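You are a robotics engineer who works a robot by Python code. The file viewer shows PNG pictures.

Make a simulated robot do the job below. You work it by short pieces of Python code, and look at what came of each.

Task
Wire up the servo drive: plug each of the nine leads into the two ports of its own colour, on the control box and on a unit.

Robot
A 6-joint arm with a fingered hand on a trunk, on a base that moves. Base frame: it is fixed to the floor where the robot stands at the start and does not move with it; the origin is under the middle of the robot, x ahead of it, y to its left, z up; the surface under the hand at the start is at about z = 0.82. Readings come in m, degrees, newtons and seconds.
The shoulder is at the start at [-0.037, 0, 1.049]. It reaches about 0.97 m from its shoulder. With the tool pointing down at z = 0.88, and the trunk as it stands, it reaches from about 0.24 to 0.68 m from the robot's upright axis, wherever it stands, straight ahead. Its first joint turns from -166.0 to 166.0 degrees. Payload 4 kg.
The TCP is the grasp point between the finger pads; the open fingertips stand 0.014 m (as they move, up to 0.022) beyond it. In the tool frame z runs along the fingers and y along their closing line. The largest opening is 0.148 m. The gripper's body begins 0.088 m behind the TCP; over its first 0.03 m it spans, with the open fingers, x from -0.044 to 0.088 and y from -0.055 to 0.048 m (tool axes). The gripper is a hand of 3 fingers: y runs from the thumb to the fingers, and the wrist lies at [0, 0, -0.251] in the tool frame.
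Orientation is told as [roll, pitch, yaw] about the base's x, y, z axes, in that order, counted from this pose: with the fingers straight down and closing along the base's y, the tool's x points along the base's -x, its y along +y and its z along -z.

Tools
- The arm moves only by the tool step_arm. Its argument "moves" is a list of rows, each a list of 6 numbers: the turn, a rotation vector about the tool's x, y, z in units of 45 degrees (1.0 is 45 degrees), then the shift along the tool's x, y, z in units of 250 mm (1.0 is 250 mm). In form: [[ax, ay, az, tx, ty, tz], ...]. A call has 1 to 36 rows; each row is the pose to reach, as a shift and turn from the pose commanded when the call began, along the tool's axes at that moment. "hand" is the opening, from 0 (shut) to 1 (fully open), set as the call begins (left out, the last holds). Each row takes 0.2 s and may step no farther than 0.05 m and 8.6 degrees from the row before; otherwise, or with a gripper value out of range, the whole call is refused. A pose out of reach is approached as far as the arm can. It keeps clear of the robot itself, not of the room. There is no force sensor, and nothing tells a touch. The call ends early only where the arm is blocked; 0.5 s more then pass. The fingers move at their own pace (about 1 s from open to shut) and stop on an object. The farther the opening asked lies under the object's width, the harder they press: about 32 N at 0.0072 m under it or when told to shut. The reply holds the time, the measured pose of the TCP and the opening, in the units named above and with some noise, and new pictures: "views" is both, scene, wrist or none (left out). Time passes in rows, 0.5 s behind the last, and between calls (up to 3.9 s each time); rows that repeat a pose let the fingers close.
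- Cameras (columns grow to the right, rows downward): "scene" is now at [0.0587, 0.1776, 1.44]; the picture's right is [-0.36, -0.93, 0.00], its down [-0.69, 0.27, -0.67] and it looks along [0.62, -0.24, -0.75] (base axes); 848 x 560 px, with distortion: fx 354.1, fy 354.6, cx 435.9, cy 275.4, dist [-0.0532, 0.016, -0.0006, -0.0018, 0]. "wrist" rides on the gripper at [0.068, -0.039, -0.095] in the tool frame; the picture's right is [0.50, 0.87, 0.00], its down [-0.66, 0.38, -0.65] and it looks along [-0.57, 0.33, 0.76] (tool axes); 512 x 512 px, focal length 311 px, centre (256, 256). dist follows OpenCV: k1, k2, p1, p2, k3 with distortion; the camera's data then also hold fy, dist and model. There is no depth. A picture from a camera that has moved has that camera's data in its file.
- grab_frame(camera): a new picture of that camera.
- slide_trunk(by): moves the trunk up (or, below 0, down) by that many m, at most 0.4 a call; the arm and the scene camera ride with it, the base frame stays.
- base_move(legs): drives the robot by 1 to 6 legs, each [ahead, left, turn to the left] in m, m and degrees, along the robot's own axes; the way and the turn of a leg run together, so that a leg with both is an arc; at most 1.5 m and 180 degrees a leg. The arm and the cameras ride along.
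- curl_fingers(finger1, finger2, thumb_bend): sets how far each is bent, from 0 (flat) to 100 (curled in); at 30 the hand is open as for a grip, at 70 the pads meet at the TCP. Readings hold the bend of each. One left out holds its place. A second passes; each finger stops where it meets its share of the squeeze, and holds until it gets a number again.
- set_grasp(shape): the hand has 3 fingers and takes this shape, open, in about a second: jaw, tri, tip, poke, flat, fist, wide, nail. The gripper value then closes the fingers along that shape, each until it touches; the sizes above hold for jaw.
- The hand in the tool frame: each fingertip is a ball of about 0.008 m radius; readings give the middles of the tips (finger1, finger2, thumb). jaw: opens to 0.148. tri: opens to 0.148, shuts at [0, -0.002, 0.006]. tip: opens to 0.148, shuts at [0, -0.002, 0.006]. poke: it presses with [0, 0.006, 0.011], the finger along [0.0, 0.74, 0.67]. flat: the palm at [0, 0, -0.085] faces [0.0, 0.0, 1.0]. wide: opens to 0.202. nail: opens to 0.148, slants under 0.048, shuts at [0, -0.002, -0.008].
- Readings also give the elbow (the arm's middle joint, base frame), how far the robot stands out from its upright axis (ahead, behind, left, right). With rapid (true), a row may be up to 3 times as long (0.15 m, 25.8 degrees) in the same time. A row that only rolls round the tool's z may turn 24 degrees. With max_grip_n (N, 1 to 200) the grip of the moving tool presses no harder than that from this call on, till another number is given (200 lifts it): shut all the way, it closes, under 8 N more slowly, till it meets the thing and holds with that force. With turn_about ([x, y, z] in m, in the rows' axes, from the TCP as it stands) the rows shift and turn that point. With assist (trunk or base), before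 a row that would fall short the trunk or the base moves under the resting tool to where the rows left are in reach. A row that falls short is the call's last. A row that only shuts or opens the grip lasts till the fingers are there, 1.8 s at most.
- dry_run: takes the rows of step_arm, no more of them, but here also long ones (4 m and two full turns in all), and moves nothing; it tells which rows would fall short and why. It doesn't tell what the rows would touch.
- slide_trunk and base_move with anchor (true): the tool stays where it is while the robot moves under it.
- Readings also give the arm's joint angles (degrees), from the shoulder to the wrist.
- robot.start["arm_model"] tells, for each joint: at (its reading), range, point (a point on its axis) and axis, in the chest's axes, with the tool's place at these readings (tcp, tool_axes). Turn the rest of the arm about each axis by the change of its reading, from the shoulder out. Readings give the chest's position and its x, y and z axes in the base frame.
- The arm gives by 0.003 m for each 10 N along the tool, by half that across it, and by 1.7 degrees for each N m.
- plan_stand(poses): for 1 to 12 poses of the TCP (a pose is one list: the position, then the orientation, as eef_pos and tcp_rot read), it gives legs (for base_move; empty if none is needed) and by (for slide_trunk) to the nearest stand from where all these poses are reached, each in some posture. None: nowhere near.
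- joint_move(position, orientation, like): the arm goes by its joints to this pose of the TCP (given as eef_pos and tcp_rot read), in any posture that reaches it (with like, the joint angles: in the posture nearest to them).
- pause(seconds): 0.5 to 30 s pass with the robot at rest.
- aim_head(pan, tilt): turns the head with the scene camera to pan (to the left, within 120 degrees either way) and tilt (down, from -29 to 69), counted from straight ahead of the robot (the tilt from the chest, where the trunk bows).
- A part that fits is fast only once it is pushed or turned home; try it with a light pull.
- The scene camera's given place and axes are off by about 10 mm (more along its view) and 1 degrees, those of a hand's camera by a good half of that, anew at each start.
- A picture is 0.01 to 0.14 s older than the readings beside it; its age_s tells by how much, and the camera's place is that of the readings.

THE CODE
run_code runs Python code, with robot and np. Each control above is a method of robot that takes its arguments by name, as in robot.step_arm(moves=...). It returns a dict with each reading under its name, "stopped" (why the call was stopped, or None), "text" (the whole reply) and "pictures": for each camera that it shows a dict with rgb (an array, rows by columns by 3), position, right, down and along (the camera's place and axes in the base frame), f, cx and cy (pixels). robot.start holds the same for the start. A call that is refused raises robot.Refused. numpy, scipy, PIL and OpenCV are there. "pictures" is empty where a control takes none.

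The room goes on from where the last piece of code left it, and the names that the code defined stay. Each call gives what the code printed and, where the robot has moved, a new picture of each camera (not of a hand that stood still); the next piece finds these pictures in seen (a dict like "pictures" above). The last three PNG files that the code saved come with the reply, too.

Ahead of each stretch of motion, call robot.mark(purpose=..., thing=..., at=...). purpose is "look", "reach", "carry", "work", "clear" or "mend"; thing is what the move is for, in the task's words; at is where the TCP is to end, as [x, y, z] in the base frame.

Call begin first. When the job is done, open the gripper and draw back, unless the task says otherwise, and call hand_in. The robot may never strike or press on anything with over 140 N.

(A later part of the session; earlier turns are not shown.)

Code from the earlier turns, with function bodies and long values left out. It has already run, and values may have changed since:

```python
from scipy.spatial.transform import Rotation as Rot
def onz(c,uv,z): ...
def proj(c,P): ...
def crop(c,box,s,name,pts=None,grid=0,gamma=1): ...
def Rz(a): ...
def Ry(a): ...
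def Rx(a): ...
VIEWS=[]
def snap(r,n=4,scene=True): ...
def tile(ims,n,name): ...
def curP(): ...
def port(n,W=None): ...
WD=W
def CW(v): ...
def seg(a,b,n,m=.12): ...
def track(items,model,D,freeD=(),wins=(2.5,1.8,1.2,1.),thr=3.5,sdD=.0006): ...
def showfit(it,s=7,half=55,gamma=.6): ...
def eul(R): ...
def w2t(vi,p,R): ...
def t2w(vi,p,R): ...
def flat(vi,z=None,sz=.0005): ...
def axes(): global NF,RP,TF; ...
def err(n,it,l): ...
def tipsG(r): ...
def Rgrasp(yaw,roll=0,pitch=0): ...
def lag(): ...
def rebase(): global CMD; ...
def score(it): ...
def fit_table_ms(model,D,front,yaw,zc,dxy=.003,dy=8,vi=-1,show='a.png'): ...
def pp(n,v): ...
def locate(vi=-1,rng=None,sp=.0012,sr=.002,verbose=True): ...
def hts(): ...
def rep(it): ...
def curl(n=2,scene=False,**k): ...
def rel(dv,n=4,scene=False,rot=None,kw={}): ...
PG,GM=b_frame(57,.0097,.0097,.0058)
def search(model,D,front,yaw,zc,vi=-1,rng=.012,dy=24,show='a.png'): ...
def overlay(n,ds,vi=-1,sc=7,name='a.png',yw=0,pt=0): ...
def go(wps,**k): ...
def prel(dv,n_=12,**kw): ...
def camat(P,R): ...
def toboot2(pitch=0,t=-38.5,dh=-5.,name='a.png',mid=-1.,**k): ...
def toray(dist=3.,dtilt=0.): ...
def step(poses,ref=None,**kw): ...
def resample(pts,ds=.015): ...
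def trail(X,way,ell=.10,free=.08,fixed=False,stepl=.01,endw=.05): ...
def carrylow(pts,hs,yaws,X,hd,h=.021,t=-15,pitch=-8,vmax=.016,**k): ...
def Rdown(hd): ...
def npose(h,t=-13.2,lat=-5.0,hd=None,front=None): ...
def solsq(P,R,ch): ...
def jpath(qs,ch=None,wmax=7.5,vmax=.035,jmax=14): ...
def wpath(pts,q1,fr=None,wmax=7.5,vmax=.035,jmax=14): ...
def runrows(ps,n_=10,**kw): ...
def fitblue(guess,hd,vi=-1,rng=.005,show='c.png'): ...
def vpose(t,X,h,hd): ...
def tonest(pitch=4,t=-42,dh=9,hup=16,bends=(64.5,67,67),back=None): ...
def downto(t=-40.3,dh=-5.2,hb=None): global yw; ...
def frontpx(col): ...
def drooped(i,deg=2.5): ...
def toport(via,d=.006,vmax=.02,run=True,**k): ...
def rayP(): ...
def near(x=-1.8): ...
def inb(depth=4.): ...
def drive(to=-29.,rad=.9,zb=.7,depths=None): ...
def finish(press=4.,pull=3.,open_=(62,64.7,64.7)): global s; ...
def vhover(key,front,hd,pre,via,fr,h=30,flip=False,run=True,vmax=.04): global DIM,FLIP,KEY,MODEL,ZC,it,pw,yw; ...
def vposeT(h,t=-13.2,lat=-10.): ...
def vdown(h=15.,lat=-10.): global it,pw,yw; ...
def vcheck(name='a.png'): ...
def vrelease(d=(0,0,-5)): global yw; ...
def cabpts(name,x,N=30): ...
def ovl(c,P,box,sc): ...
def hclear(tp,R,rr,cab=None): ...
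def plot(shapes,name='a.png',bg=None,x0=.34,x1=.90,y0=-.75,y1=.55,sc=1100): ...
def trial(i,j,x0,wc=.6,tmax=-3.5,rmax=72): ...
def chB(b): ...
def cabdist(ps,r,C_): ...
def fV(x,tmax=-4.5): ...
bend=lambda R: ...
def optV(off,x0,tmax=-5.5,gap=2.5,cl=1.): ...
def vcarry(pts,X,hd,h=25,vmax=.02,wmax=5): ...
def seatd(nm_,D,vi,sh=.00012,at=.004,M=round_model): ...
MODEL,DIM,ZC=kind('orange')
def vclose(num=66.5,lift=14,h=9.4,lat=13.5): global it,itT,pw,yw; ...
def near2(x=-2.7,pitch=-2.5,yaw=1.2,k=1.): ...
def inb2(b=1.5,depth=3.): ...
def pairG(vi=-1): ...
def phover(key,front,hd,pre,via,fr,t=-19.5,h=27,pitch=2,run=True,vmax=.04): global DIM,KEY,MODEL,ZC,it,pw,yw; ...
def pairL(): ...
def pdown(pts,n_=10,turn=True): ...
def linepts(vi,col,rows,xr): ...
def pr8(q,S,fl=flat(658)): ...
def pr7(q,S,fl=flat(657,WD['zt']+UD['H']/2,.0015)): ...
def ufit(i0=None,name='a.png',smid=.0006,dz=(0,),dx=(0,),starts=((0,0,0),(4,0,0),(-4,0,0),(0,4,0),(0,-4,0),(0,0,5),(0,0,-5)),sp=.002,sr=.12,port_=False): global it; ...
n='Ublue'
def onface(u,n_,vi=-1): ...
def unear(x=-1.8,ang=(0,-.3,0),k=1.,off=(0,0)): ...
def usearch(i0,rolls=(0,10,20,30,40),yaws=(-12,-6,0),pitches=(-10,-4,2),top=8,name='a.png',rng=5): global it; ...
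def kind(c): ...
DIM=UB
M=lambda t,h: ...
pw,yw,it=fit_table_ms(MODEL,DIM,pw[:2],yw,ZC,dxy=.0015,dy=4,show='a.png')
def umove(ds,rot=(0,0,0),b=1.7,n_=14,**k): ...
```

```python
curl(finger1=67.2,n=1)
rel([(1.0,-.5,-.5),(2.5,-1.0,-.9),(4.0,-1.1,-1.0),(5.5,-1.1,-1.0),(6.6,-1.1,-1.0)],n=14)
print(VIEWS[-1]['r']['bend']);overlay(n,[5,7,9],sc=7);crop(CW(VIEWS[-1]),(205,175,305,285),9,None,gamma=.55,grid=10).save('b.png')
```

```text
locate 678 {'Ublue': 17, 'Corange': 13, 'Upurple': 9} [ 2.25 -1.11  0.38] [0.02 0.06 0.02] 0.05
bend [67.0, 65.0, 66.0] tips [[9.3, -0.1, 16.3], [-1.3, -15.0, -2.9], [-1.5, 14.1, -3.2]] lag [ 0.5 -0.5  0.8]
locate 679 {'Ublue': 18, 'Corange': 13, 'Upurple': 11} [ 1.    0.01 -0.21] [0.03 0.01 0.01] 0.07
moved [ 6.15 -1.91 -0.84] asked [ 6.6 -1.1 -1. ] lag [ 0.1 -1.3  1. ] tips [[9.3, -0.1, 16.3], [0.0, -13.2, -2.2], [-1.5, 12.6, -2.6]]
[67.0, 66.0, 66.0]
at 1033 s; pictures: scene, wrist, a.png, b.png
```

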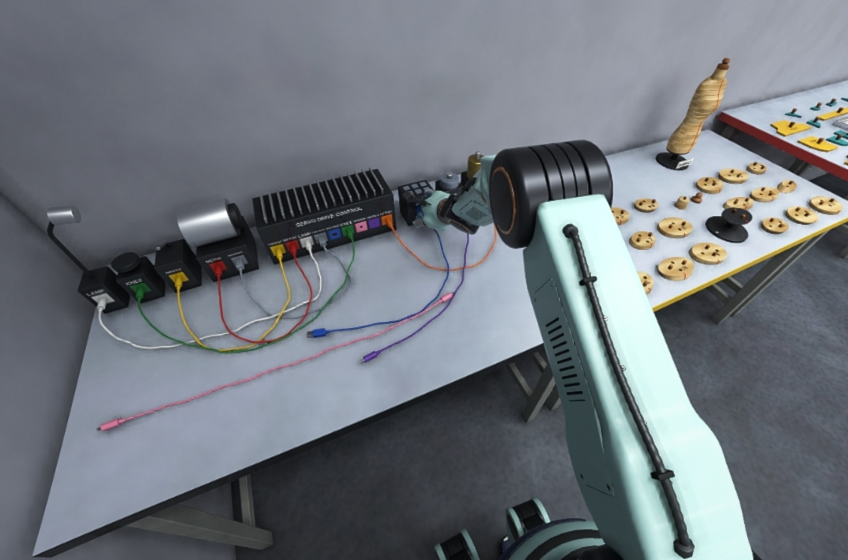

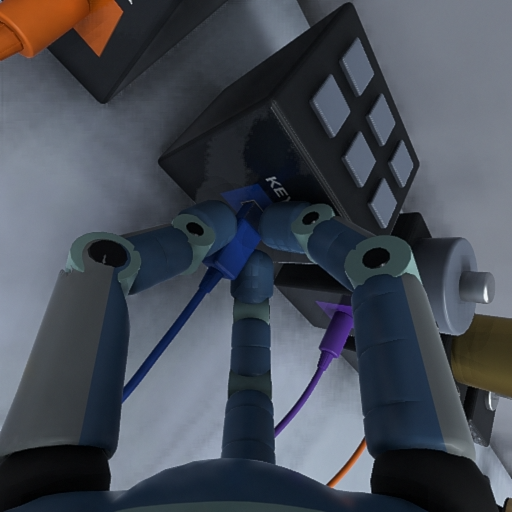

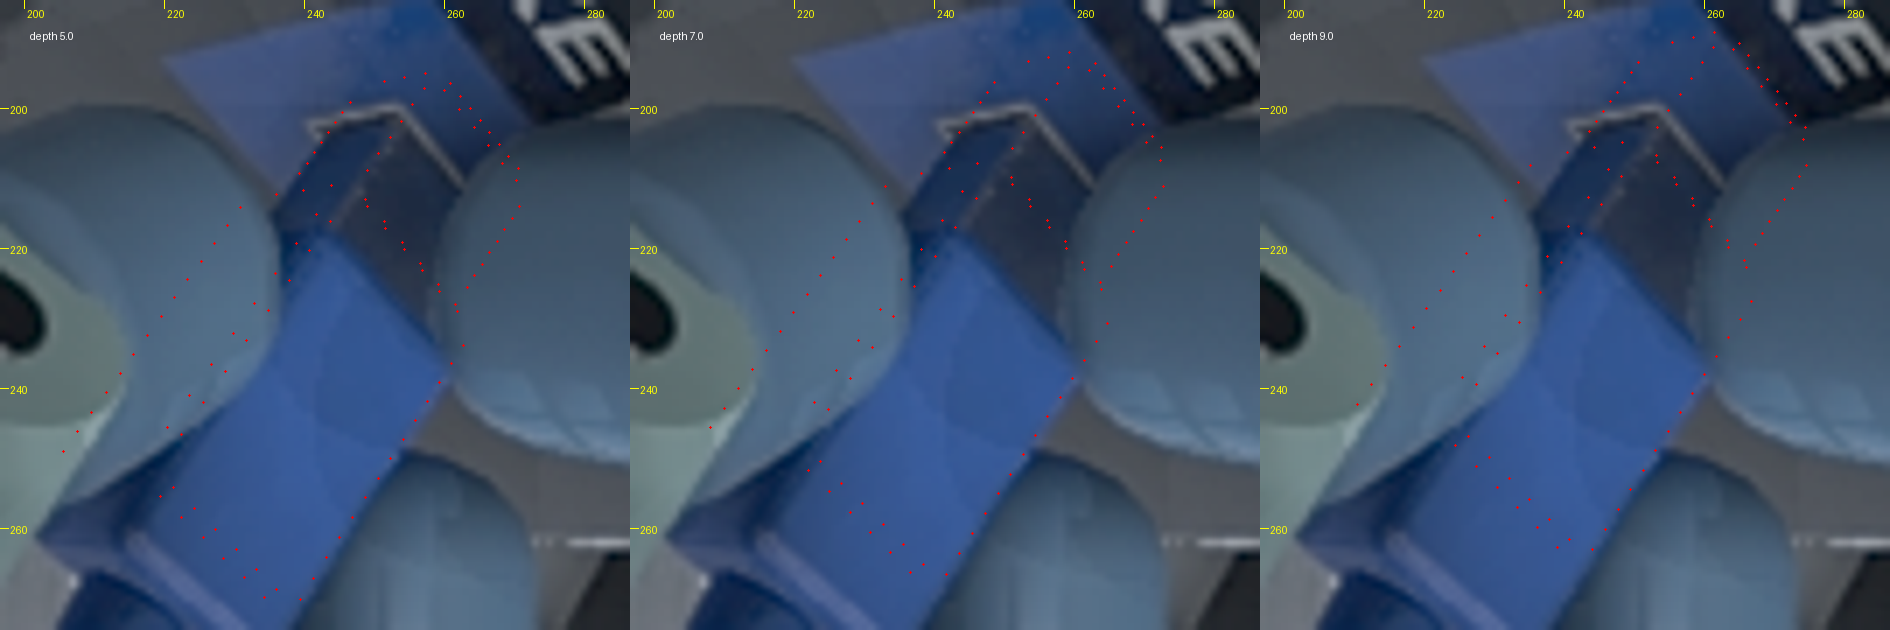

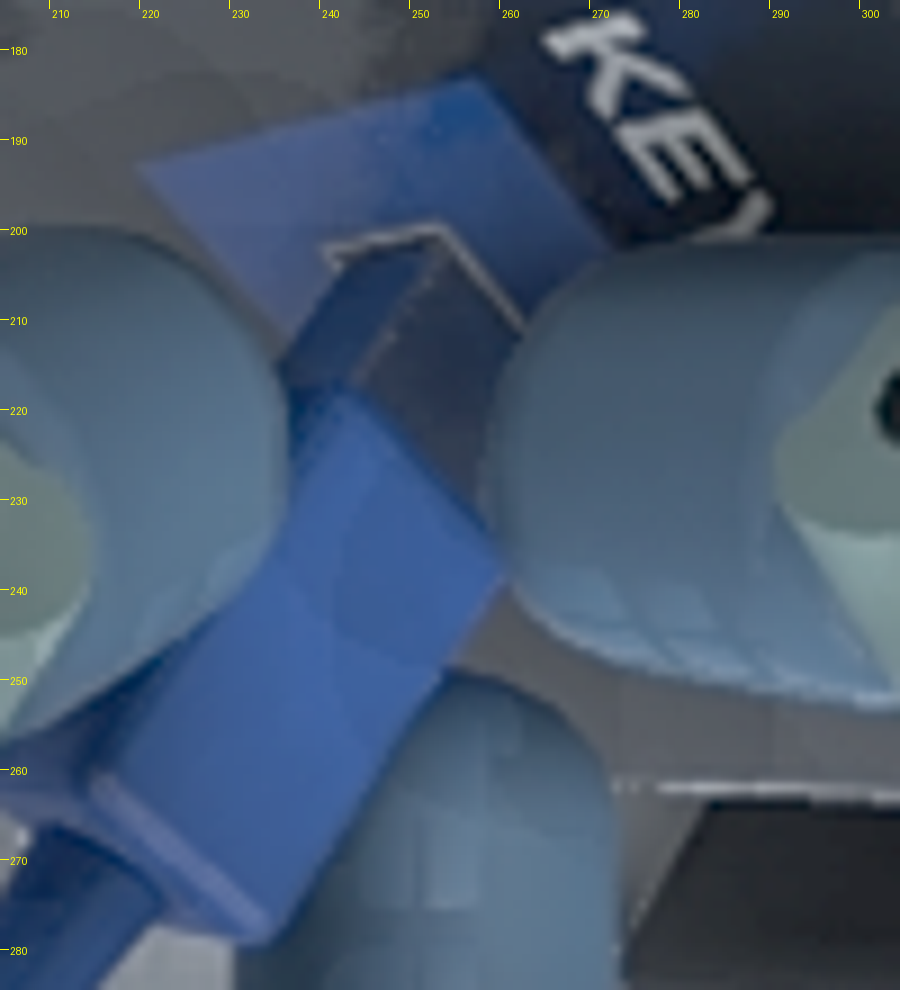

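```python
print([ (v,VIEWS[v]['r']['finger_gap'],VIEWS[v]['r']['bend']) for v in range(672,680)])
usearch(it,rolls=(-15,-8,-1),yaws=(-5,0,5),pitches=(-6,0,6),rng=7,name='c.png');e=err(n,it,DIM['l']);print(e-rayP()*e[0])
ims=[]
for v in (676,677,678,679):
    c=CW(VIEWS[v]);u=proj(c,port(n));ims.append(crop(c,(u[0]-24,u[1]-20,u[0]+18,u[1]+26),12,None,gamma=.5,grid=10))
tile(ims,4,'a.png')
```

```text
[(672, 0.0215, [62.0, 63.0, 64.0]), (673, 0.0187, [62.0, 67.0, 66.0]), (674, 0.0183, [62.0, 67.0, 66.0]), (675, 0.0183, [62.0, 67.0, 66.0]), (676, 0.0183, [62.0, 67.0, 66.0]), (677, 0.0186, [62.0, 67.0, 66.0]), (678, 0.0109, [67.0, 65.0, 66.0]), (679, 0.0101, [67.0, 66.0, 66.0])]
679 G [ 8.3  2.  -1.3] [-8.9 -2.8  3. ] n 61 sc 47 med 0.21 f1,f2,th in plug [[1.7, -4.8, 17.0], [-9.1, -14.5, -2.7], [-9.3, 11.1, 0.8]]
679 G [ 9.   1.4 -2.2] [-8.7 -3.8  4.2] n 59 sc 46 med 0.18 f1,f2,th in plug [[1.4, -4.2, 18.0], [-10.0, -13.8, -1.5], [-9.6, 11.8, 2.0]]
679 G [ 9.3  0.9 -2.7] [-1.2 -4.4  4.6] n 55 sc 44 med 0.14 f1,f2,th in plug [[1.4, -1.4, 19.0], [-10.3, -13.3, 1.1], [-9.8, 12.5, 1.1]]
679 G [ 9.3  0.9 -2.7] [-1.2 -4.4  4.6] n 54 sc 43 med 0.14 f1,f2,th in plug [[1.4, -1.4, 19.0], [-10.3, -13.3, 1.0], [-9.8, 12.5, 1.2]]
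tip vs Ublue (in, left, up) mm [-0.24  1.11  1.99] angles [-2.4 -0.2  0.8]
[0.     0.9137 1.6217]
at 1033 s; pictures: c.png
```

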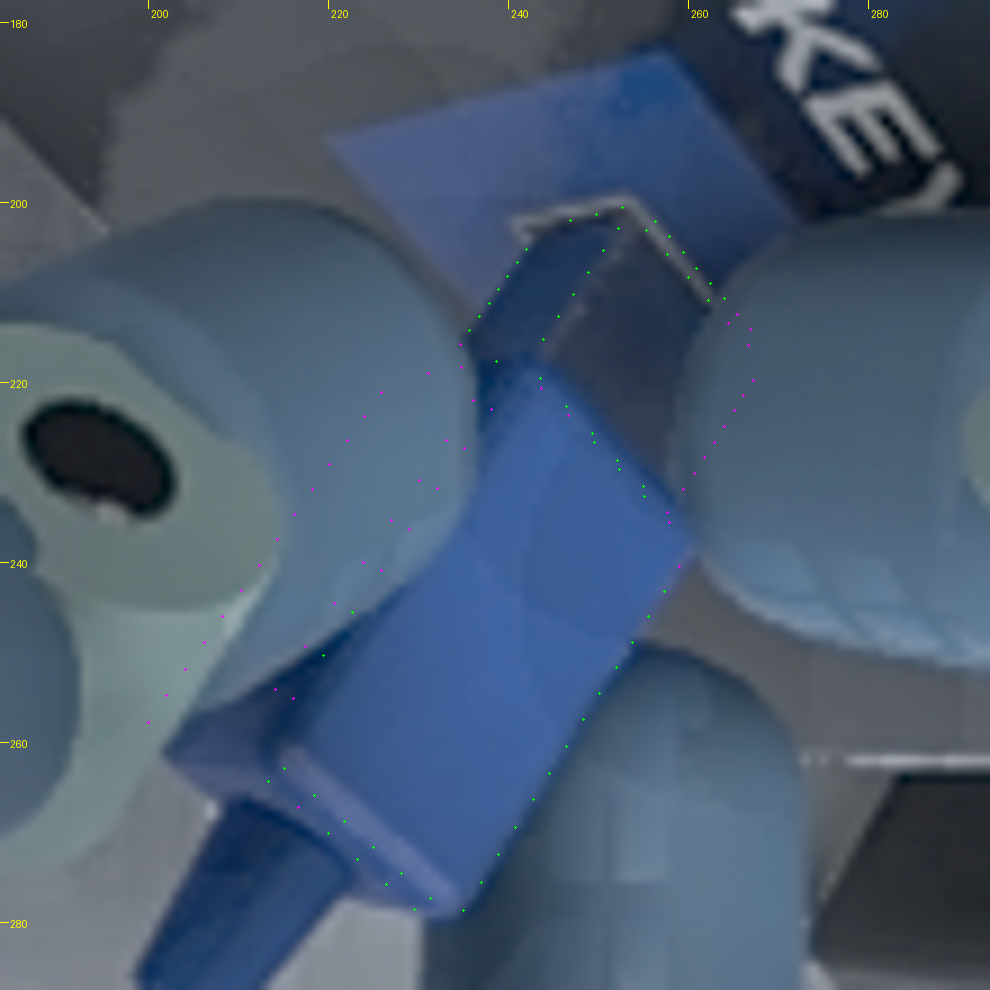

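```python
ims=[]
for v in (676,677,678,679):
    c=CW(VIEWS[v]);u=proj(c,port(n));ims.append(crop(c,(u[0]-26,u[1]-20,u[0]+18,u[1]+30),11,None,gamma=.5,grid=10))
tile(ims,4,'b.png')
```

```text
at 1033 s; pictures: b.png
```

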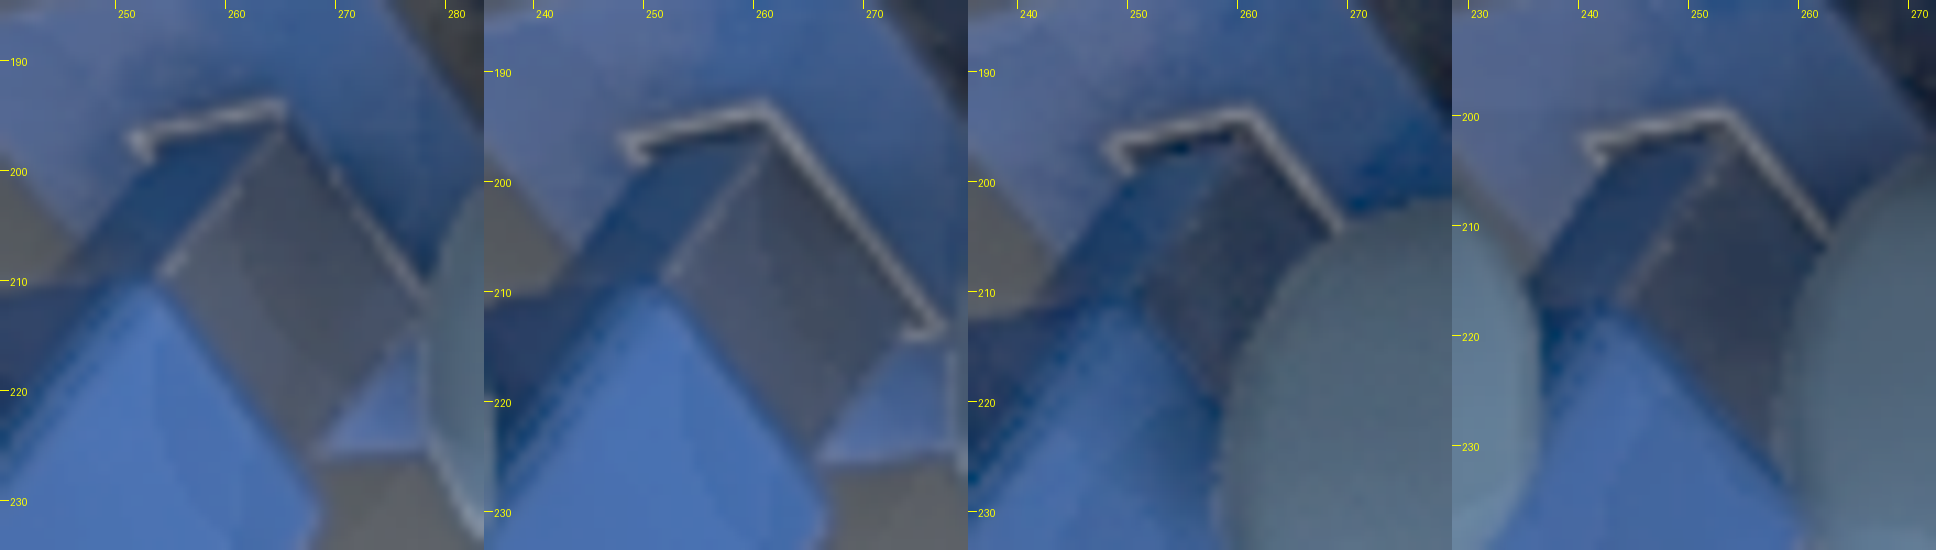

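```python
def usb2(D,cam):
    L,W,H,l,w,h=[D[k] for k in'LWHlwh'];W/=2;H/=2;w/=2;h/=2;c=.001
    E=[seg((-L+c,-W,H),(-c,-W,H),14,.04),seg((-L+c,W,-H),(-c,W,-H),14,.04),seg((-L+c,W-D['a'],H),(-c,W-D['a'],H),10),
       seg((0,-W+c,H),(0,W-c,H),10),seg((-L,-W+c,H),(-L,W-c,H),10),seg((0,W,-H+c),(0,W,H-c),6,.1),seg((-L-D['b'],W,-H+c),(-L-D['b'],W,H-c),4,.1),
       seg((.001,-w,h),(l-.003,-w,h),8),seg((.002,w,-h),(l-.003,w,-h),8),seg((.001,w,h),(l-.003,w,h),8)]
    return np.concatenate([e[0] for e in E]),np.concatenate([e[1] for e in E])
D4=dict(L=.02475,W=.01385,H=.01135,l=.0122,w=.0113,h=.0084,a=0.,b=0.)
its=[]
for vi in (669,671,672):
    p,R=w2t(vi,np.array([.801,-.2757,.8267]),Rz(19.2))
    if vi==672: p,R=PG+GM.T@np.array([17.2,-.1,-6.2])/1000,R
    fl=flat(vi,WD['zt']+.0057 if vi!=672 else None,.0002);its.append(dict(vi=vi,p=p,R=R,prior=lambda q,S,fl=fl:fl(q,S)*2))
D4=track(its,usb2,D4,freeD=('L','W','H','w','h','a'),wins=(2,1.3,1.,1.),sdD=.0005);print({k:round(float(v)*1000,2) for k,v in D4.items()})
for i in its: rep(i)
ims=[];M0,D0=MODEL,DIM;MODEL,DIM=usb2,D4;ims.append(showfit(its[2],s=6,half=48,gamma=.55));FIT={}
for vi,Gp,Ga in ((673,(17,.3,-3.1),(-4,-2,3)),(674,(16.7,0,-2.2),(-5,-3,2)),(675,(16.7,0,-2.2),(-5,-3,2)),(676,(15.8,-.5,-1.9),(-5,-3,-1)),(677,(15.7,0,-2.7),(-5,-.5,0)),(679,(9,1.4,-2.2),(-5,-3,4))):
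    B=[]
    for dr in (-4,0,4):
        p=PG+GM.T@np.array(Gp)/1000;R=GM.T@Rz(Ga[2])@Ry(Ga[1])@Rx(Ga[0]+dr)
        i=dict(vi=vi,p=p,R=R,prior=lambda q,S,p=p,R=R:np.r_[(q-p)/.004,Rot.from_matrix(R.T@S).as_rotvec()/.15]);track([i],usb2,D4,wins=(2.5,1.5,1));B.append(i)
    i=max(B,key=score);FIT[vi]=i;rep(i);print([eul(GM@b['R']).tolist() for b in B]);err(n,i,.012)
    if vi in(675,677,679): ims.append(showfit(i,s=6,half=48,gamma=.55))
MODEL,DIM=M0,D0;tile(ims,2,'a.png')
```

```text
{'L': 24.72, 'W': 13.92, 'H': 11.36, 'l': 12.2, 'w': 11.28, 'h': 8.62, 'a': 0.04, 'b': 0.0}
669 G [ 25.5  -0.7 -16. ] [ 1.3 -3.4 10.4] n 72 sc 66 med 0.07 f1,f2,th in plug [[-7.1, 3.4, 39.3], [-30.8, -11.6, 12.8], [-23.6, 22.4, 12.5]]
671 G [ 25.5  -0.7 -15.9] [ 1.3 -3.4 10.4] n 73 sc 66 med 0.08 f1,f2,th in plug [[-7.1, 3.4, 39.2], [-30.8, -11.7, 12.7], [-23.7, 22.4, 12.4]]
672 G [16.3  0.4 -5.6] [-0.5 -2.9  0.7] n 71 sc 67 med 0.09 f1,f2,th in plug [[1.0, -0.5, 28.5], [-19.7, -18.2, 1.1], [-18.5, 16.5, 2.3]]
673 G [16.9 -0.  -3.6] [-6.9 -2.5  2.3] n 64 sc 61 med 0.09 f1,f2,th in plug [[0.0, -3.0, 26.4], [-18.0, -11.9, 1.8], [-17.8, 14.6, 3.0]]
[[-6.9, -2.5, 2.3], [-6.9, -2.5, 2.3], [-1.6, -4.2, 4.0]]
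tip vs Ublue (in, left, up) mm [-23.46   7.91 -38.77] angles [-6.4  0.4 18.8]
674 G [18.3 -1.7 -4.4] [-2.9 -6.1  4.2] n 69 sc 59 med 0.14 f1,f2,th in plug [[0.6, 0.6, 27.5], [-20.5, -10.5, 4.9], [-18.3, 17.1, 4.1]]
[[-8.4, -3.1, 2.1], [-8.3, -3.5, 2.1], [-2.9, -6.1, 4.2]]
tip vs Ublue (in, left, up) mm [-2.67  0.89  3.32] angles [ 0.9 -4.3  1. ]
675 G [18.2 -1.6 -4.3] [-2.9 -6.1  4.1] n 69 sc 60 med 0.18 f1,f2,th in plug [[0.6, 0.5, 27.4], [-20.5, -10.6, 4.8], [-18.3, 16.9, 3.9]]
[[-8.5, -3.3, 2.0], [-8.4, -3.3, 2.0], [-2.9, -6.1, 4.1]]
tip vs Ublue (in, left, up) mm [-1.1  -0.19  1.4 ] angles [ 3.7 -3.7  1.4]
676 G [17.5 -2.4 -4.3] [-2.  -5.7  1.3] n 67 sc 59 med 0.16 f1,f2,th in plug [[1.0, 1.6, 27.3], [-19.2, -10.4, 4.5], [-18.5, 16.8, 3.5]]
[[-7.8, -2.5, -1.0], [-7.7, -2.3, -1.0], [-2.0, -5.7, 1.3]]
tip vs Ublue (in, left, up) mm [0.55 0.25 0.23] angles [ 4.5 -2.9 -1.3]
677 G [17.5 -1.9 -5.4] [-1.1 -3.5  2.4] n 66 sc 58 med 0.15 f1,f2,th in plug [[0.1, 1.5, 28.4], [-19.5, -10.5, 5.0], [-18.2, 16.7, 3.6]]
[[-6.9, -1.4, 0.7], [-6.8, -1.4, 0.8], [-1.1, -3.5, 2.4]]
tip vs Ublue (in, left, up) mm [ 2.08 -0.72 -1.66] angles [ 5.4 -0.9  0.1]
679 G [ 9.   1.1 -2.5] [-10.   -0.9   1.9] n 51 sc 45 med 0.1 f1,f2,th in plug [[0.6, -4.5, 18.3], [-9.4, -13.9, -2.0], [-10.1, 11.6, 2.1]]
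[[-10.0, -0.9, 1.9], [-3.8, -2.8, 3.0], [-3.9, -2.4, 5.3]]
tip vs Ublue (in, left, up) mm [0.32 0.2  0.22] angles [-3.6  1.8 -0.1]
at 1033 s; pictures: a.png
```

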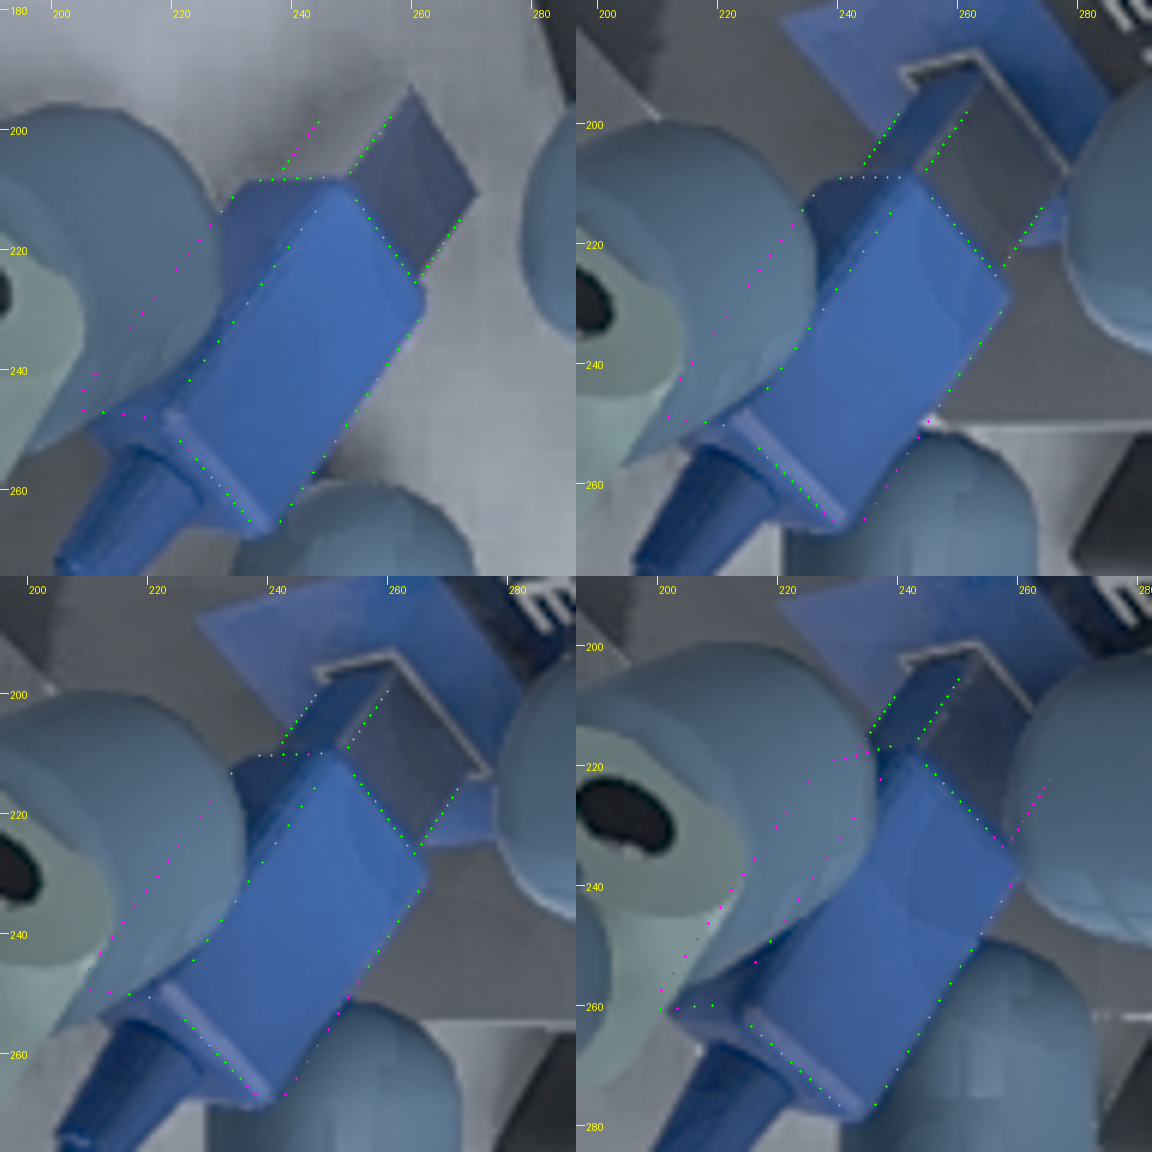

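```python
it=FIT[679]
curl(finger1=68.5,finger2=66.9,thumb_bend=66.7,n=8)
def u2fit(i0=None,drs=(-3,0,3),dxs=(0,),name='a.png',rollprior=.06):
    global it,MODEL,DIM
    i0=i0 or it;vi=len(VIEWS)-1;B=[];m=np.array(VIEWS[vi]['r']['fingertips'])[1:].mean(0)
    for dr in drs:
     for dx in dxs:
        R=i0['R']@Rx(dr);p=i0['p']+R[:,0]*dx/1000
        pr=lambda q,S,p=p:np.r_[(q-p)/.003,Rot.from_matrix(i0['R'].T@S).as_rotvec()/[rollprior,.1,.1],(((m-q)@S)[1]-.0003)/.0012]
        i=dict(vi=vi,p=p,R=R,prior=pr);track([i],usb2,D4,wins=(3,2,1.3,1));i['sc']=score(i)-.5*np.sum(pr(i['p'],i['R'])**2);B.append(i)
    B.sort(key=lambda b:-b['sc']);it=B[0]
    for b in B[:2]: rep(b)
    e=err(n,it,.012);print('off the ray',(e-rayP()*e[0]).round(2),rayP())
    M0,D0=MODEL,DIM;MODEL,DIM=usb2,D4;showfit(it,s=9,half=50,gamma=.55).save(name);MODEL,DIM=M0,D0;return e
e=u2fit()
```

```text
locate 680 {'Ublue': 12, 'Corange': 13, 'Upurple': 9} [1.07 0.35 0.66] [0.02 0.02 0.02] 0.04
bend [68.0, 65.0, 67.0] tips [[9.4, 1.2, 13.3], [-3.4, -13.9, -3.9], [0.2, 13.2, -2.7]] lag [ 1.  -0.6  0.9]
680 G [ 9.5  1.3 -1.2] [-10.5  -3.7   3. ] n 39 sc 35 med 0.06 f1,f2,th in plug [[0.9, -2.7, 14.2], [-13.8, -13.9, -4.4], [-8.7, 12.4, 1.3]]
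680 G [ 9.2 -1.2 -4.7] [-10.4   2.8  -0.2] n 42 sc 32 med 0.18 f1,f2,th in plug [[-0.7, -0.9, 18.2], [-12.6, -12.6, -2.1], [-9.1, 13.8, 4.2]]
tip vs Ublue (in, left, up) mm [1.83 1.16 2.09] angles [-4.  -1.1  0.8]
off the ray [0.   2.67 4.88] [ 1.     -0.828  -1.5266]
at 1034 s; pictures: scene, wrist, a.png
```

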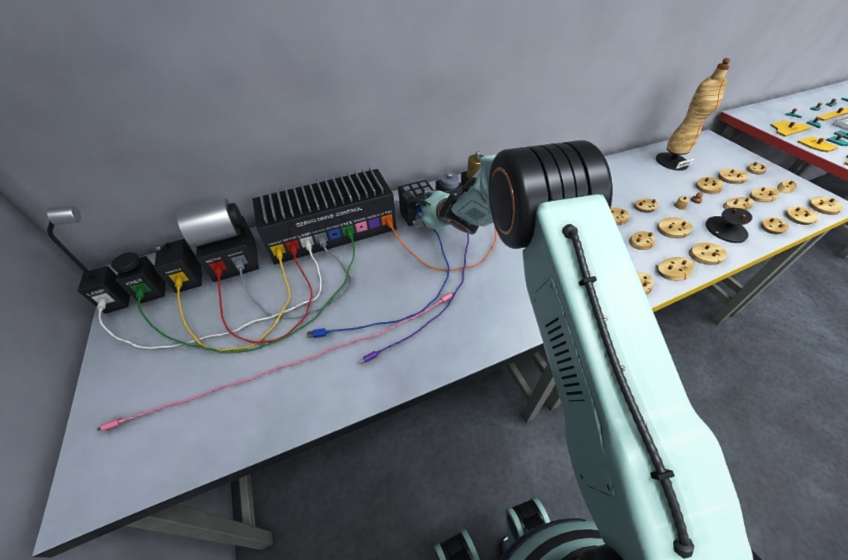

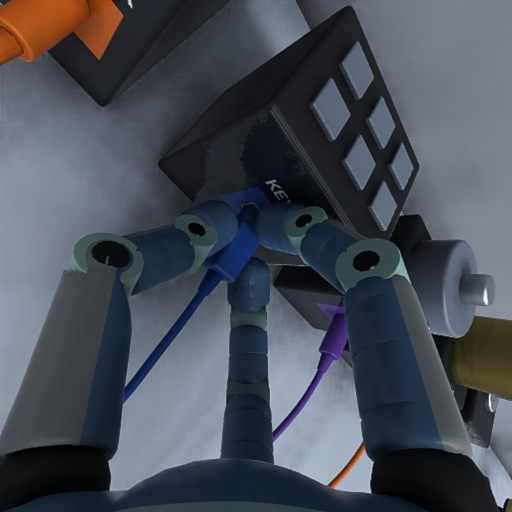

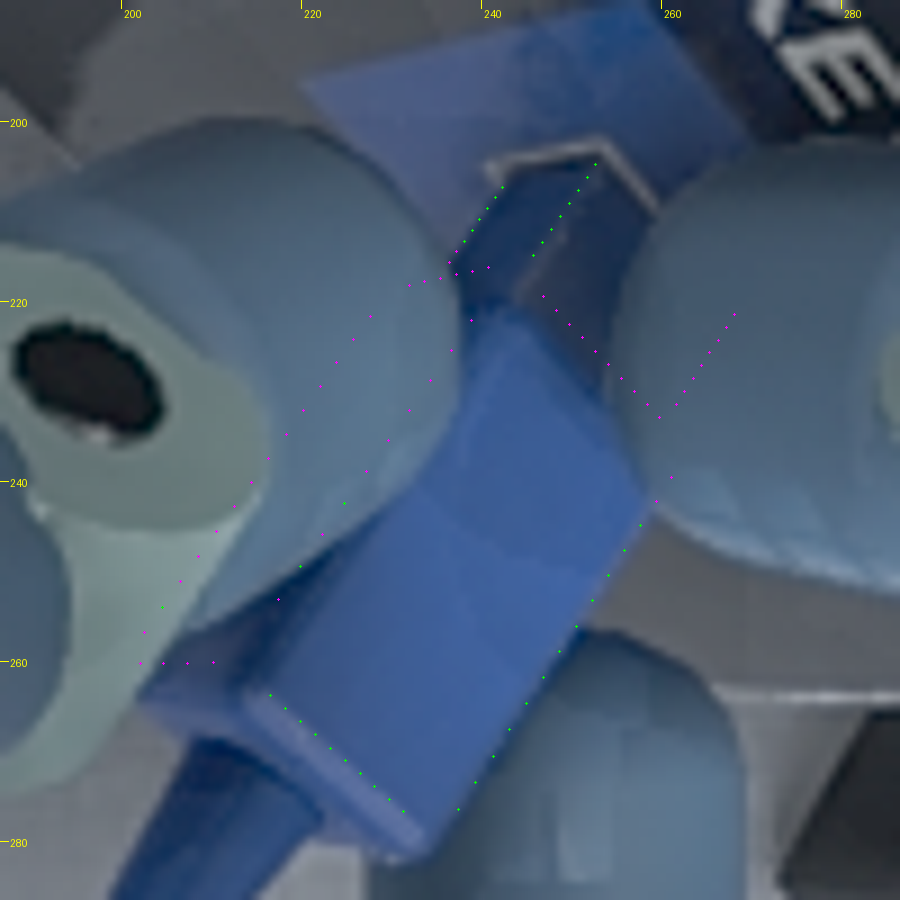

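```python
rebase();P,R=curP();g=GM.T@np.array([-1.2,0,-2.5])/1000
R1=Rgrasp(2.68+7,2.,-3);M1=np.array([.792,-.279,WD['zt']+.0135]);P1=M1-R1@g
robot.mark(purpose='mend',thing='blue lead plug',at=[float(x) for x in P1])
go([(P+RP@[-.007,0,0],R),(P+RP@[-.017,0,-.010],R),(P1+[.001,0,.007],R1),(P1,R1)],vmax=.011,wmax=5,n=4,scene=False,usecmd=False)
crop(CW(VIEWS[-1]),(170,170,310,310),7,None,gamma=.55,grid=20).save('b.png');print(hts())
curl(finger1=67.2,finger2=63.8,thumb_bend=63.9,n=10)
crop(CW(VIEWS[-1]),(170,170,310,310),7,None,gamma=.55,grid=20).save('a.png');print(hts())
```

```text
clearance mm: {'unit': (4.1, 'f1tip', 0), 'table': (3.7, 'f2tip', 6)}
7 rows; q min [  9.  51.  77. -56. -23. 103.] max [ 11.  54.  80. -44. -16. 109.] err 0.0
locate 681 {'Ublue': 21} [ 1.38  0.46 -0.91] [ 0.03 -0.   -0.01] 0.13
miss mm [-1.1 -0.3  0.1] deg [-0.1  0.3 -0.1] lag [-1.1 -0.3  0.1] bend [68.0, 65.0, 67.0] tips [[9.4, 1.2, 13.3], [-3.4, -13.9, -3.9], [0.2, 12.9, -2.7]]
[28.9 11.9 13.8]
locate 682 {'Ublue': 18} [ 1.4   0.46 -0.89] [ 0.03 -0.   -0.01] 0.17
bend [67.0, 63.0, 63.0] tips [[10.3, -0.4, 15.6], [-3.1, -17.7, -4.9], [-2.7, 18.2, -4.5]] lag [-1.2 -0.1  0.4]
[31.4 11.  12.6]
at 1037 s; pictures: scene, wrist, b.png, a.png
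```

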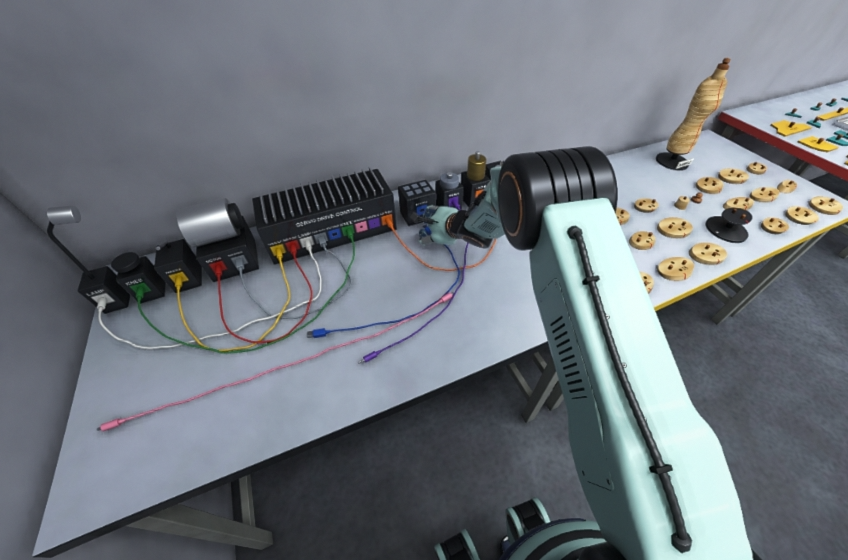

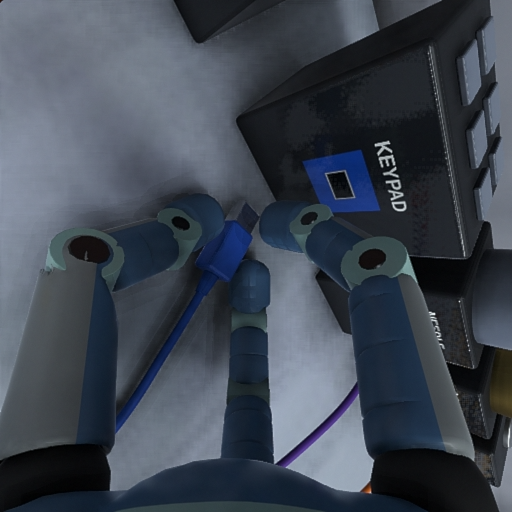

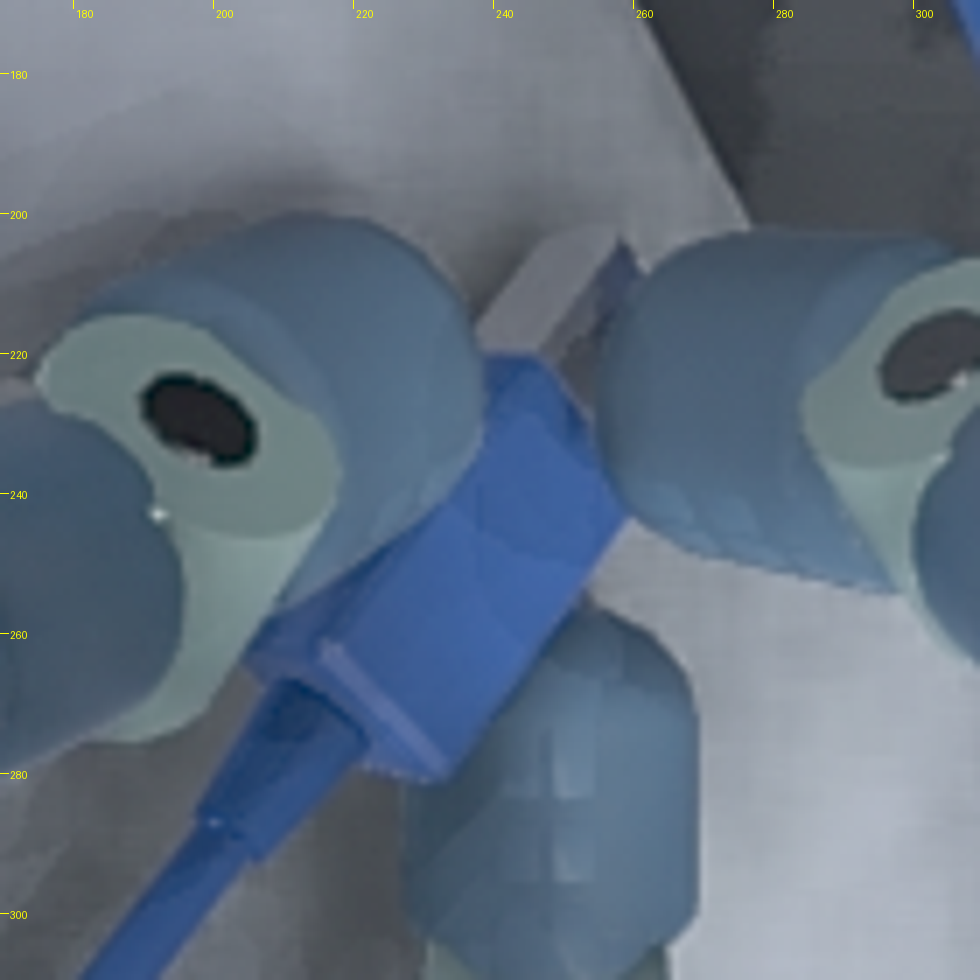

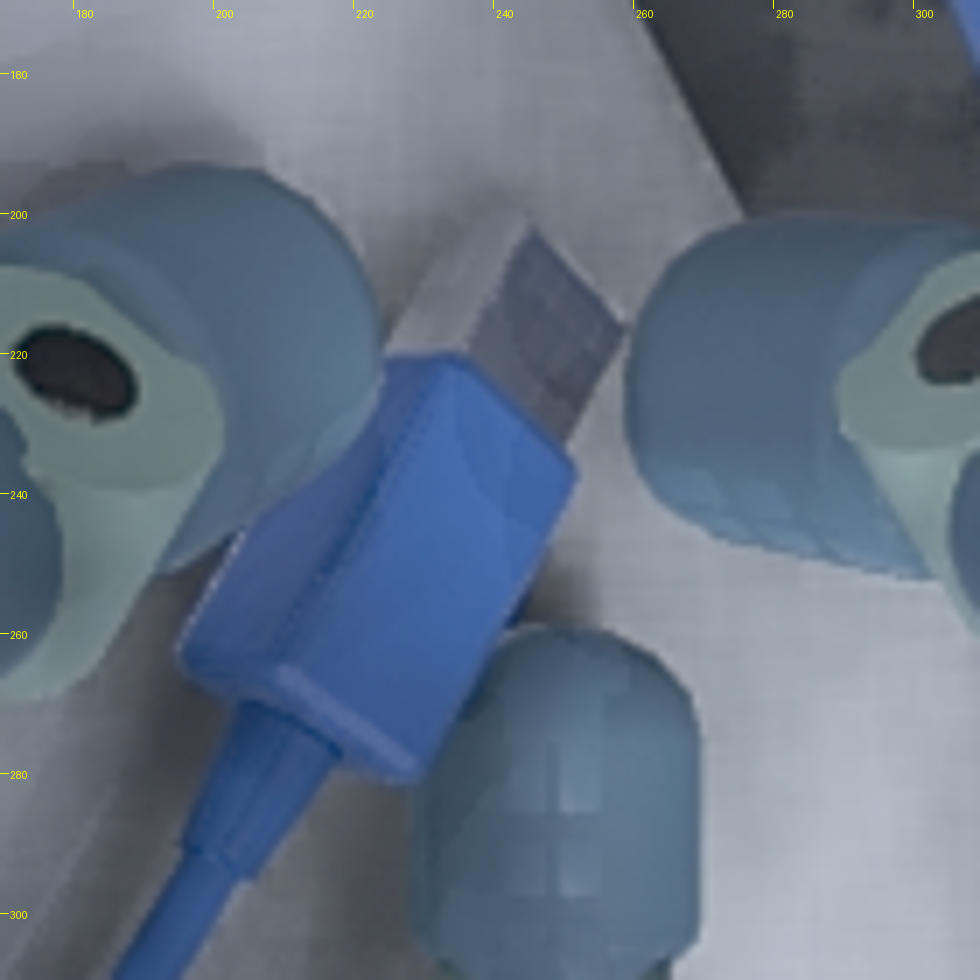

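```python
c=CW(VIEWS[-1]);f=onz(c,(243,228),WD['zt']+.0114);MODEL,DIM,ZC=usb2,D4,D4['H']/2
pw,yw,it=search(MODEL,DIM,f[:2],15,ZC,rng=.004,dy=8);rep(it);print(pairL().round(1))
```

```text
found [ 0.8016 -0.2776  0.8267] 18.8 off guess [-0.1 -0.7] 3.8 scores [67, 67, 67, 53, 67] med 0.13
682 G [ 10.2  -0.4 -10.1] [-2.5 -2.9  9.4] n 74 sc 67 med 0.13 f1,f2,th in plug [[1.4, -1.1, 25.6], [-15.6, -15.1, 5.4], [-9.4, 20.2, 7.0]]
[[  1.4  -1.1  31.4]
 [-15.6 -15.1  11. ]
 [ -9.4  20.2  12.6]]
at 1037 s; pictures: a.png
```

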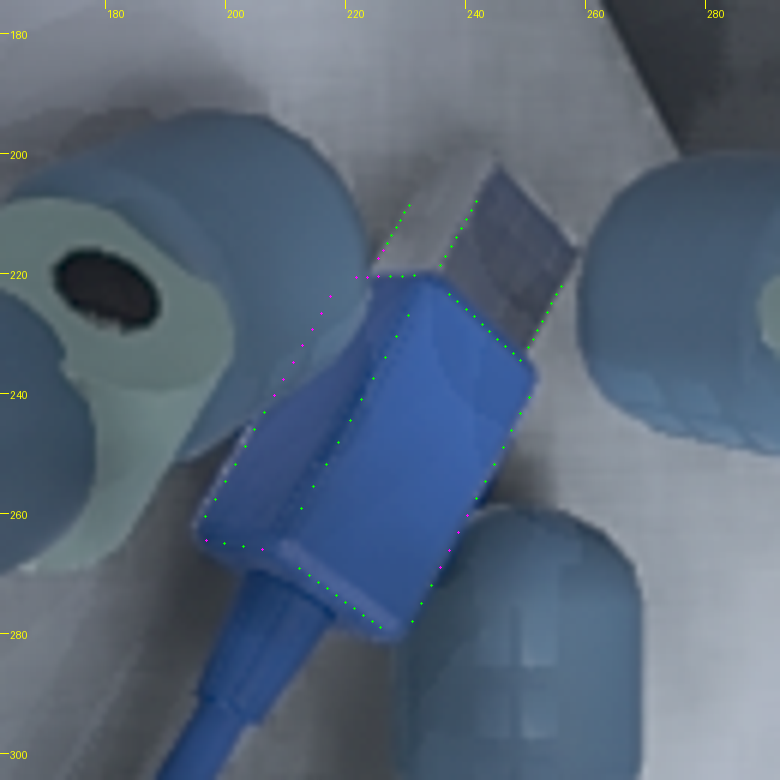

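```python
rebase();P,R=curP();g=GM.T@(pairG()*[1,0,1])/1000;R1=Rgrasp(yw,0,0);M=lambda t,h,l=0:np.r_[pw[:2],WD['zt']]+Rz(yw)@np.array([t,l,h])/1000-R1@g
go([(M(-18,10.5,.3),R1),(M(-20.7,8.4),R1)],vmax=.005,wmax=4,n=10,scene=False,usecmd=False)
pw,yw,it=fit_table_ms(MODEL,DIM,pw[:2],yw,ZC,dxy=.0015,dy=4,show='a.png');rep(it);print(pairL().round(1))
```

```text
clearance mm: {'table': (0.2, 'f2tip', 5)}
6 rows; q min [ 11.  54.  78. -65. -32. 102.] max [ 15.  55.  79. -57. -24. 104.] err 0.0
locate 683 {'Ublue': 17} [0.83 0.15 0.71] [0.01 0.02 0.  ] 0.06
miss mm [-1.4  0.6  0. ] deg [ 0.  -0.  -0.1] lag [-1.4  0.6  0. ] bend [67.0, 63.0, 63.0] tips [[10.3, -0.4, 15.6], [-3.1, -17.7, -4.9], [-2.7, 18.2, -4.5]]
on table [ 0.8022 -0.2774  0.8267] 19.3 scores [52, 48, 52, 52, 41, 52, 52] sd [0.14 0.11] 0.3
683 G [19.6 -0.9 -7.5] [-0.1  0.1  0.6] n 58 sc 52 med 0.07 f1,f2,th in plug [[-9.3, 0.6, 23.1], [-22.8, -16.6, 2.6], [-22.1, 19.3, 3.0]]
[[ -9.3   0.6  28.8]
 [-22.8 -16.6   8.2]
 [-22.1  19.3   8.6]]
at 1038 s; pictures: scene, wrist, a.png
```

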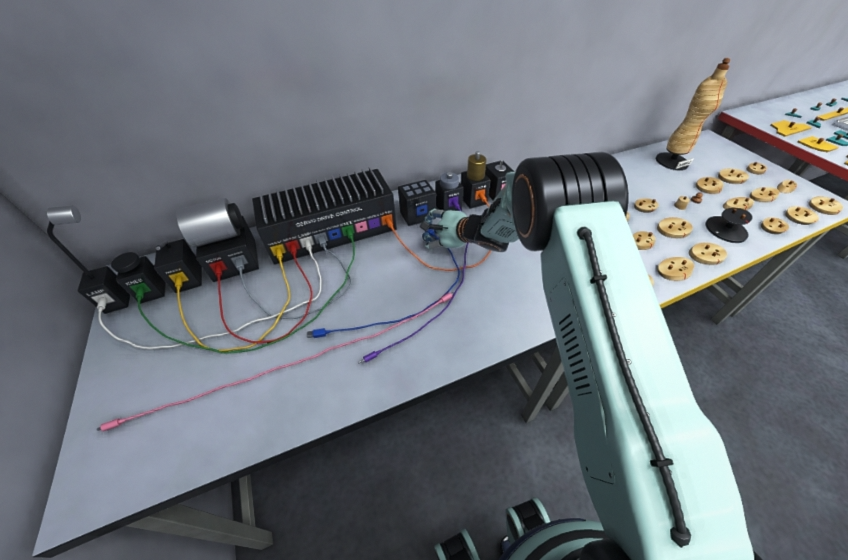

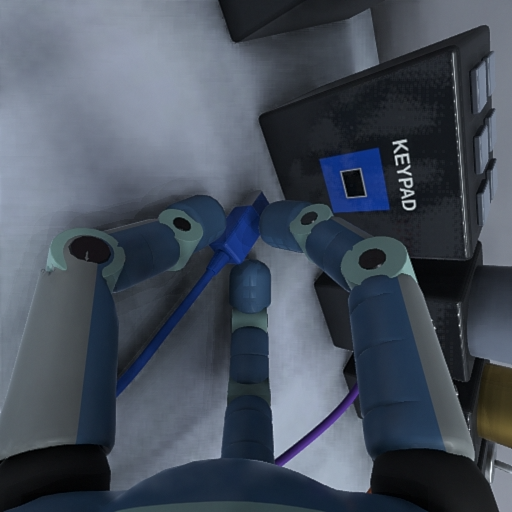

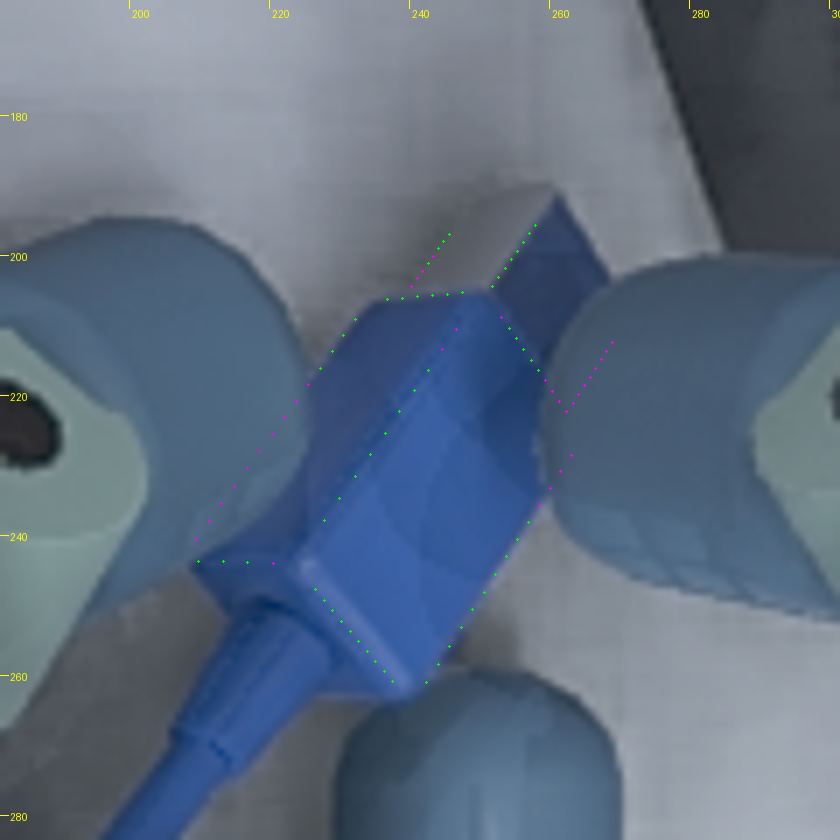

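```python
curl(finger2=64.8,thumb_bend=64.9,n=1)
prel([(1.0,-.8,-1.7)],n_=8)
i0=dict(it,vi=len(VIEWS)-1);i0['p'],i0['R']=w2t(i0['vi'],pw,Rz(yw));it=i0
e=u2fit(drs=(0,),name='b.png',rollprior=.01)
curl(finger1=67.2,finger2=66.8,thumb_bend=66.7,n=12)
it=dict(it,p=it['p']+GM.T@np.array([.0008,0,.002]));e=u2fit(drs=(-4,0,4),rollprior=.1)
```

```text
locate 684 {'Ublue': 18} [0.65 0.18 0.69] [0.01 0.02 0.  ] 0.05
bend [67.0, 64.0, 65.0] tips [[10.3, -0.4, 15.6], [-1.9, -16.2, -3.5], [-3.0, 17.1, -4.3]] lag [-1.5  0.6 -0.3]
moved [ 1.7 -1.1 -0.8] asked [ 1.  -0.8 -1.7] h [27.6  8.5  9.2]
685 G [17.9 -0.3 -6.1] [-0.2  0.3  0.7] n 52 sc 47 med 0.1 f1,f2,th in plug [[-7.7, -0.0, 21.7], [-20.0, -15.6, 2.5], [-19.9, 16.5, 3.3]]
tip vs Ublue (in, left, up) mm [-22.57   5.1  -39.29] angles [-0.1  0.3 16.7]
off the ray [  0.    -3.29 -50.99] [ 1.     -0.3716 -0.5183]
locate 686 {'Ublue': 18} [ 0.24 -0.61 -0.01] [-0.01  0.01  0.01] 0.06
bend [67.0, 69.0, 60.0] tips [[10.3, -0.4, 15.6], [-3.9, -6.9, -3.1], [-5.9, 19.1, -3.6]] lag [-0.3  0.1  0.4]
686 G [14.   1.6 -0.8] [ 9.2  6.7 -5.3] n 30 sc 19 med 0.19 f1,f2,th in plug [[-5.4, 0.3, 16.1], [-16.6, -10.6, -2.6], [-20.9, 14.6, -7.7]]
686 G [14.8  2.2 -0.1] [-0.9  2.  -4.3] n 22 sc 14 med 0.18 f1,f2,th in plug [[-4.9, -3.2, 15.5], [-17.9, -10.5, -3.8], [-21.8, 15.3, -4.0]]
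tip vs Ublue (in, left, up) mm [-26.19   4.17 -35.48] angles [ 9.2  6.7 10.7]
off the ray [  0.    -5.55 -49.05] [ 1.     -0.3711 -0.5181]
at 1041 s; pictures: scene, wrist, b.png, a.png
```

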